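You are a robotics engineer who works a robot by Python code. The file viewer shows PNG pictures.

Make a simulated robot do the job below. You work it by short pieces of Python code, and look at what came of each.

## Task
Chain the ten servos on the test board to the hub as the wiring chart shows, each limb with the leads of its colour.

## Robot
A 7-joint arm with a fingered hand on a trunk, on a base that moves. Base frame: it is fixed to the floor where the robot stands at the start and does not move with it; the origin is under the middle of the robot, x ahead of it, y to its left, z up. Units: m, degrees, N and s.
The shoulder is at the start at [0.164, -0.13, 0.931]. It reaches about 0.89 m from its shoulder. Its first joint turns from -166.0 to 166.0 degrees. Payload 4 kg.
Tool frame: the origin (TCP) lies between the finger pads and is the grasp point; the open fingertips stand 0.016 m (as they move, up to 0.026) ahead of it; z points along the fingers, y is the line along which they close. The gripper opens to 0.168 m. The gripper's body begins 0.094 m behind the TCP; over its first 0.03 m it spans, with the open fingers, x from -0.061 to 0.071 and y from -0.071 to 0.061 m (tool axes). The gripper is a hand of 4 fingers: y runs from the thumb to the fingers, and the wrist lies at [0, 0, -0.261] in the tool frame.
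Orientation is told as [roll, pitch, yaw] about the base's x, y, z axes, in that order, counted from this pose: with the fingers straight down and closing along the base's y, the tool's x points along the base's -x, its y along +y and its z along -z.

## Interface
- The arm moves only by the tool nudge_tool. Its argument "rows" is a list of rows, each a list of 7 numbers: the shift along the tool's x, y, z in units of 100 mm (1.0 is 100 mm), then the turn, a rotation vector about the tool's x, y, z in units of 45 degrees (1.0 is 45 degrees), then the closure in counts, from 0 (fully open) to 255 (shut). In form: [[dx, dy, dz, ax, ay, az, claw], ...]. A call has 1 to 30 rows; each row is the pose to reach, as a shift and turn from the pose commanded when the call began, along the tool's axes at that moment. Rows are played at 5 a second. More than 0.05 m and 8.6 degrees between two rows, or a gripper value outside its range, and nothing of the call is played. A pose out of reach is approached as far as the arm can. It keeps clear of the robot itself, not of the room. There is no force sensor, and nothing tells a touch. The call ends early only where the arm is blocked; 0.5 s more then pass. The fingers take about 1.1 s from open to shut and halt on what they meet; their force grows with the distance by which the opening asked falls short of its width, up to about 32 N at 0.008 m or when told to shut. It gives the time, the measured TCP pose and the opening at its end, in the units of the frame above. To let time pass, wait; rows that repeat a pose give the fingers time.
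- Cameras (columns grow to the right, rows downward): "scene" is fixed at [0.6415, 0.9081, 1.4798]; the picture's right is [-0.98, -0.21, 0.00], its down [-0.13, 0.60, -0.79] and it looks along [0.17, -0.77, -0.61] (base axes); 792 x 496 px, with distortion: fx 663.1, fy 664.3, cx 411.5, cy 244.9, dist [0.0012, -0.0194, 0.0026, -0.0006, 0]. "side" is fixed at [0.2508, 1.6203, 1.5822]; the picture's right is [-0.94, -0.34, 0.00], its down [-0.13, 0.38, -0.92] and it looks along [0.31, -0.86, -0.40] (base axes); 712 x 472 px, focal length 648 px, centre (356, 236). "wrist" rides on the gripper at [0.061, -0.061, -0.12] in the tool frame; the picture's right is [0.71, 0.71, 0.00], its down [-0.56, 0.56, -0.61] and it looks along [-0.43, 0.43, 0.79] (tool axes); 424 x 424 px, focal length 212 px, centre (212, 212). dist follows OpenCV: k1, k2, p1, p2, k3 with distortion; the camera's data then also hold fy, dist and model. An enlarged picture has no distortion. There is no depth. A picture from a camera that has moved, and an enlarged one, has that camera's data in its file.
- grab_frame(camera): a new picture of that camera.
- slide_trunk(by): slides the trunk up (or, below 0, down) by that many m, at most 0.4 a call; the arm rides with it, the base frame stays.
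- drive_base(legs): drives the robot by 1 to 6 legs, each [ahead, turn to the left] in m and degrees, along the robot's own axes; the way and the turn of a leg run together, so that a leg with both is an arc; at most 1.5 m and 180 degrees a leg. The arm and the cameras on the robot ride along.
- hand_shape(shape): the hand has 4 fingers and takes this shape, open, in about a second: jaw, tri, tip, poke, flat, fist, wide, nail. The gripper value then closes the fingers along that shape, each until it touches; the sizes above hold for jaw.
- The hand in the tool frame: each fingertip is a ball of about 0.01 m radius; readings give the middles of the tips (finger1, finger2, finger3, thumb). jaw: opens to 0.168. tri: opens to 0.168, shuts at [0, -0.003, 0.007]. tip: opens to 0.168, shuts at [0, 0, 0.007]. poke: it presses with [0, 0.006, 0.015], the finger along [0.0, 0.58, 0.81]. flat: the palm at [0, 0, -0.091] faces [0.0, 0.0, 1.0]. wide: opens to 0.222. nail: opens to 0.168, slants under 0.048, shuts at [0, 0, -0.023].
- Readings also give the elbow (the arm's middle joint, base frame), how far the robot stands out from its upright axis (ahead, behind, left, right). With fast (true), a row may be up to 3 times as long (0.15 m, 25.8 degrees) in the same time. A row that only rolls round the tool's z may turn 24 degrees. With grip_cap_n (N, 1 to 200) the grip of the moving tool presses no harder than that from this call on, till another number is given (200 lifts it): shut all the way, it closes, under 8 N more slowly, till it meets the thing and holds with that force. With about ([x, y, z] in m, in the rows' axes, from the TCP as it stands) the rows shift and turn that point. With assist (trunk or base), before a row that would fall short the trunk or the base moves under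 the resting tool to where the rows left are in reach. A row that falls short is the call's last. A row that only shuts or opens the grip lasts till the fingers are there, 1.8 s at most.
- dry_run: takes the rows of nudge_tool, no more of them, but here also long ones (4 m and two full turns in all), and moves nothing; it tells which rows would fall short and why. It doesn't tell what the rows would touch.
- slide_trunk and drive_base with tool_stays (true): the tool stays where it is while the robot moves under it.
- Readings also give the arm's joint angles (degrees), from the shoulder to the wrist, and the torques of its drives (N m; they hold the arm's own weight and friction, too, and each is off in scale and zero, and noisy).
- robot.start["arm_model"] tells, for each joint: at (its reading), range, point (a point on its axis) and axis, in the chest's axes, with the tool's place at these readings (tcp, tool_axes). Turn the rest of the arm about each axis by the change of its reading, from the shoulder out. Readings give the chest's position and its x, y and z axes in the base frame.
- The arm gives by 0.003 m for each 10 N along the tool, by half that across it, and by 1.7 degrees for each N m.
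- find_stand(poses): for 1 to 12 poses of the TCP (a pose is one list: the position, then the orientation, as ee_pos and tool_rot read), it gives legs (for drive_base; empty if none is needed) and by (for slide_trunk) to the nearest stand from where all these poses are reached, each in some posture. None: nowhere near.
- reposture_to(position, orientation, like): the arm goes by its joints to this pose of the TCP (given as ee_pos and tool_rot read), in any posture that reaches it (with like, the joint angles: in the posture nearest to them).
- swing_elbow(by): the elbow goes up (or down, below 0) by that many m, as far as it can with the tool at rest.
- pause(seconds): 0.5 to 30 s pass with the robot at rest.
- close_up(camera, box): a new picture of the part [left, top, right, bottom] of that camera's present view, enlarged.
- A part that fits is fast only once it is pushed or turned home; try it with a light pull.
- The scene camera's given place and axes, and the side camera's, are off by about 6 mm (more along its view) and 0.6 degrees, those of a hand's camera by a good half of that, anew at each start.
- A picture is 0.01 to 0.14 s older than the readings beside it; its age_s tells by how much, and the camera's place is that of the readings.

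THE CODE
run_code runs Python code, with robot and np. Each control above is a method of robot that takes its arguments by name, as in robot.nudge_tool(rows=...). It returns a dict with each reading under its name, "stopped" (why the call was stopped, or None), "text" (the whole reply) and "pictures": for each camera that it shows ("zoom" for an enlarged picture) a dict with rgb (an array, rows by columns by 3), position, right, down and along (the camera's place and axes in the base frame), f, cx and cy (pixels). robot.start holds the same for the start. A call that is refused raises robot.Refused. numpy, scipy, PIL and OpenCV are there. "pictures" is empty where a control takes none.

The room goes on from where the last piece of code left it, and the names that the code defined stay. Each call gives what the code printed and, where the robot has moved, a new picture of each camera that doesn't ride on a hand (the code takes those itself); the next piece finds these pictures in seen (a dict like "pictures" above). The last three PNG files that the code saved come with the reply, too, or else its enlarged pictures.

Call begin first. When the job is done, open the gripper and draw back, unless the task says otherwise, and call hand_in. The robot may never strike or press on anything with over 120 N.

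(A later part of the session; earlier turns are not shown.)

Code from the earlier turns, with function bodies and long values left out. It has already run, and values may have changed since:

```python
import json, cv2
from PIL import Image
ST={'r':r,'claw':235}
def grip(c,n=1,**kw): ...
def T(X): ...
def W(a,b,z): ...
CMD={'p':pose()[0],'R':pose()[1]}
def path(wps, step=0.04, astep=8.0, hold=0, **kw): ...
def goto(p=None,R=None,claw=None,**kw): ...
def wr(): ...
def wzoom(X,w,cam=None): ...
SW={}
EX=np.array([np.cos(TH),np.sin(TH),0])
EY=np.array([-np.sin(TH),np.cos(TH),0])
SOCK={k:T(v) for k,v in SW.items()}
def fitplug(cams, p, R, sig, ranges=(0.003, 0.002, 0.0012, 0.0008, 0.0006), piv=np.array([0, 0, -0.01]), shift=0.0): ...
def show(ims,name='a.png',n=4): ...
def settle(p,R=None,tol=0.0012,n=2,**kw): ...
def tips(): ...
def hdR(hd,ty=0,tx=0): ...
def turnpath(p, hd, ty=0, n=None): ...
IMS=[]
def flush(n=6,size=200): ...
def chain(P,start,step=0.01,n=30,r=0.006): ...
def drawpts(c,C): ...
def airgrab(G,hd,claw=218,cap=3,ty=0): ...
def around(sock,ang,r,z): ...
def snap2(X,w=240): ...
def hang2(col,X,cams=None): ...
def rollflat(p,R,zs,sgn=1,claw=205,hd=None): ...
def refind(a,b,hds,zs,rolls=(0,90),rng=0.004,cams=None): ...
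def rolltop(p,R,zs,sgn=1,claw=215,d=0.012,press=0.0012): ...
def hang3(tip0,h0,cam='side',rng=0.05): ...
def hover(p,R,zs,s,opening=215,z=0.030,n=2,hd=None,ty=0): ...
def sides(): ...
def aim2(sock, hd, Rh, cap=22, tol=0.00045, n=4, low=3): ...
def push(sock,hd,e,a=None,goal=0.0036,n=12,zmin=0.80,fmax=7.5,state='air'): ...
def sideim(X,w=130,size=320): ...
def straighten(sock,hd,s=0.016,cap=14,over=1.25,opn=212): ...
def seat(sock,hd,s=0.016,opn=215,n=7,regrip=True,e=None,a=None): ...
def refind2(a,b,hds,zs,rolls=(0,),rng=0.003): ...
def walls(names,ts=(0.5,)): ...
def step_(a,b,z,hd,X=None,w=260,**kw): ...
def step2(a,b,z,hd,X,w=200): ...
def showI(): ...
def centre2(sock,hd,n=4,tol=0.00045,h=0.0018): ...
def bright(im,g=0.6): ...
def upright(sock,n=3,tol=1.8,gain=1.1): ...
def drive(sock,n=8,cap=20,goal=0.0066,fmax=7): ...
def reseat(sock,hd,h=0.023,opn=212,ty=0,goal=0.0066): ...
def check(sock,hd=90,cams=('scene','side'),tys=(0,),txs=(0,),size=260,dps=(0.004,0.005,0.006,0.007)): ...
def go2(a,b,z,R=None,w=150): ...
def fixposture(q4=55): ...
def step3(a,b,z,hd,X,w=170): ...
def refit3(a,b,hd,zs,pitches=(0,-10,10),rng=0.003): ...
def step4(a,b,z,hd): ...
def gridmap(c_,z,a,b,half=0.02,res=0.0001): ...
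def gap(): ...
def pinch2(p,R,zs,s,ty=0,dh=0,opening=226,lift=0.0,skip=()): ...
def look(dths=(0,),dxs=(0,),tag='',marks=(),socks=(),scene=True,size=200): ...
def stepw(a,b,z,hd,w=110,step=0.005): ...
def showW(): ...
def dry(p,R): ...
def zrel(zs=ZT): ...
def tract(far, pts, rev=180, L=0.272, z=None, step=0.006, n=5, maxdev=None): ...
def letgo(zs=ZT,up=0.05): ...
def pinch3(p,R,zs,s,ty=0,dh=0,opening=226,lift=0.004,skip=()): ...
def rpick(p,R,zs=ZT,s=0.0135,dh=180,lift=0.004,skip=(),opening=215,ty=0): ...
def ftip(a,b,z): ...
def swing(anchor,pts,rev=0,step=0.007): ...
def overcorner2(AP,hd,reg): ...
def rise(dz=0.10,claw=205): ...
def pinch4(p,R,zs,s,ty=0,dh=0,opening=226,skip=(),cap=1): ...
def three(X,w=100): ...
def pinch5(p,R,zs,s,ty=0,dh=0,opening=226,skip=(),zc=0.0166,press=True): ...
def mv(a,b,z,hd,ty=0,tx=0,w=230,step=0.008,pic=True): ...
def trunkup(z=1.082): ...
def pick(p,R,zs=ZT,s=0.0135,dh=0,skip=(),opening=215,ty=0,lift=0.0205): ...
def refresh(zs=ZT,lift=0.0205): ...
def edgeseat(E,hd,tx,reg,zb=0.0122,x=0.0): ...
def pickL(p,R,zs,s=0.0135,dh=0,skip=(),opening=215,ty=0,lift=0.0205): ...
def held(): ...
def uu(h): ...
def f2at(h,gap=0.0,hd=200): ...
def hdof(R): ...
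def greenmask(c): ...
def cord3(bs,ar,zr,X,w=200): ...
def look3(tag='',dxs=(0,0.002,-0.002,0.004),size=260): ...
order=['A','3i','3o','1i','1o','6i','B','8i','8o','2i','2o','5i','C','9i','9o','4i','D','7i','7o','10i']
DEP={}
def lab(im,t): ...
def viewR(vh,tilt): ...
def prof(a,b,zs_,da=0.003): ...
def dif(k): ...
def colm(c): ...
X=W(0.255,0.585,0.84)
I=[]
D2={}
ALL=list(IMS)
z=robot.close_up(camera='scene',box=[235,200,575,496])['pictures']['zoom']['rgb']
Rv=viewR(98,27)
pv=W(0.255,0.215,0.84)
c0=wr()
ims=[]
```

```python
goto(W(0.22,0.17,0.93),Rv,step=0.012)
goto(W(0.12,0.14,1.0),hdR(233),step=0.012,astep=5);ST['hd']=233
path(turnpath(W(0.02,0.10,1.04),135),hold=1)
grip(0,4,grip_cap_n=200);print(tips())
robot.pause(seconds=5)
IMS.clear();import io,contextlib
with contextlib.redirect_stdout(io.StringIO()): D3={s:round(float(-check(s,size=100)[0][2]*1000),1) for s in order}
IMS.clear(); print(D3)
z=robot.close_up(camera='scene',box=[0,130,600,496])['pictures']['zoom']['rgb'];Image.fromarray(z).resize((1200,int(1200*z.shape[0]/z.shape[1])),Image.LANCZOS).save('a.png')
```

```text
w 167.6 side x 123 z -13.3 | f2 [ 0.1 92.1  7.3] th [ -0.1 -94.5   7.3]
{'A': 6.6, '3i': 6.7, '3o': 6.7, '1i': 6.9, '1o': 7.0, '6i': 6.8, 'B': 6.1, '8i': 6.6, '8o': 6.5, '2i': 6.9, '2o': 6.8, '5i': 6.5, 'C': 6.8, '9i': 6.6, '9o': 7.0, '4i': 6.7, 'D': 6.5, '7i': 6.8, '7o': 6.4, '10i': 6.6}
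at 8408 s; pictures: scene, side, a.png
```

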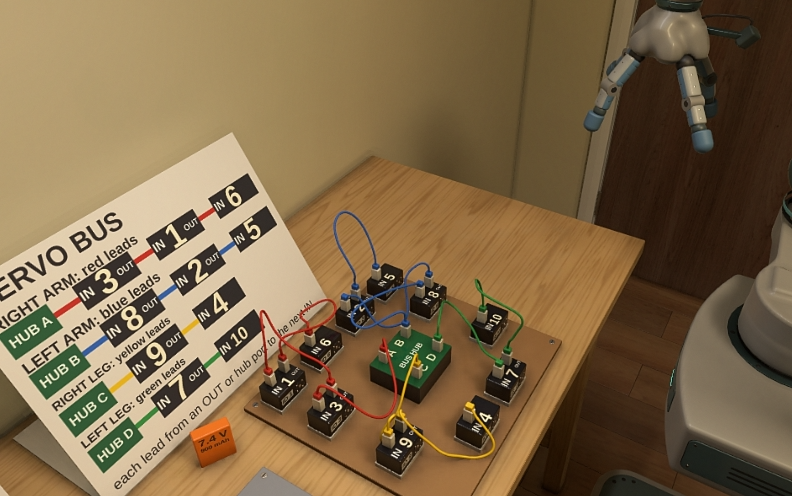

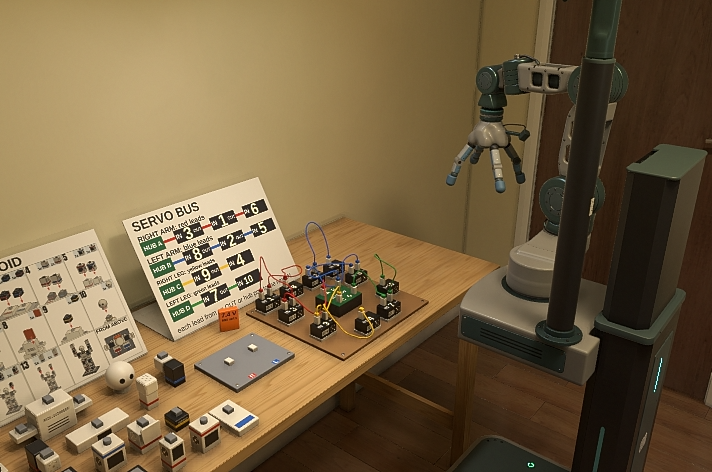

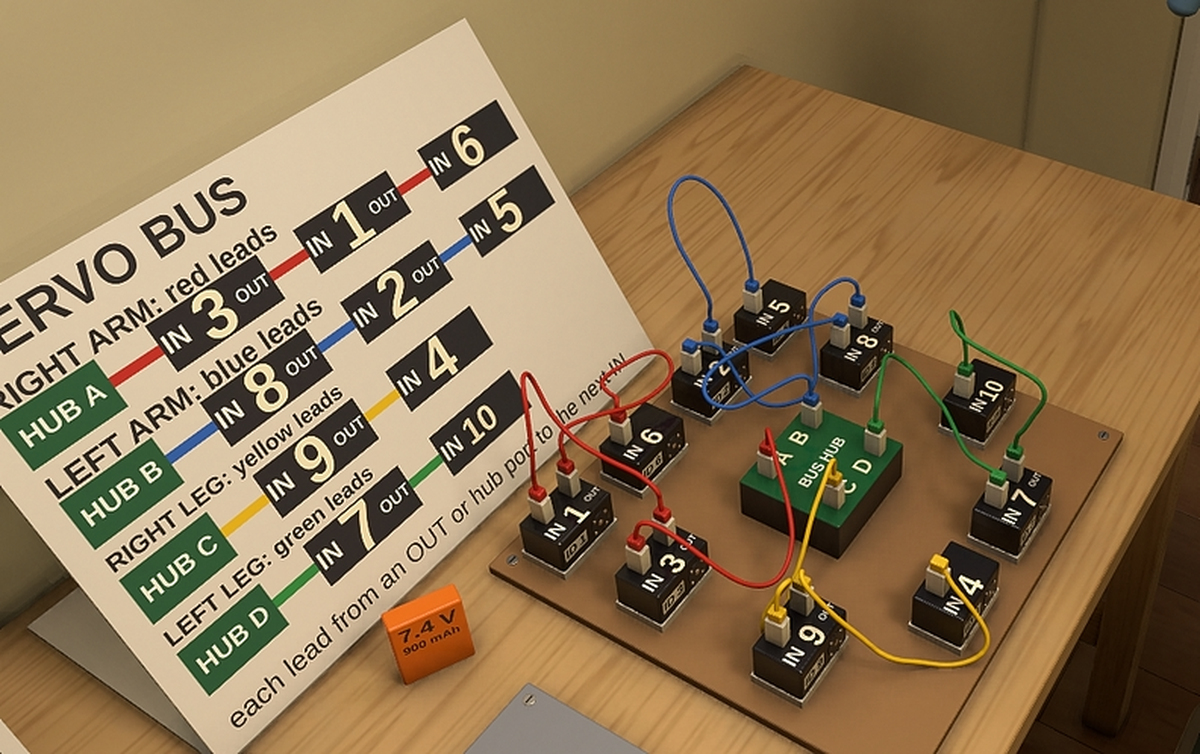

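Request:
hand_in()

```text
Handed in.
```

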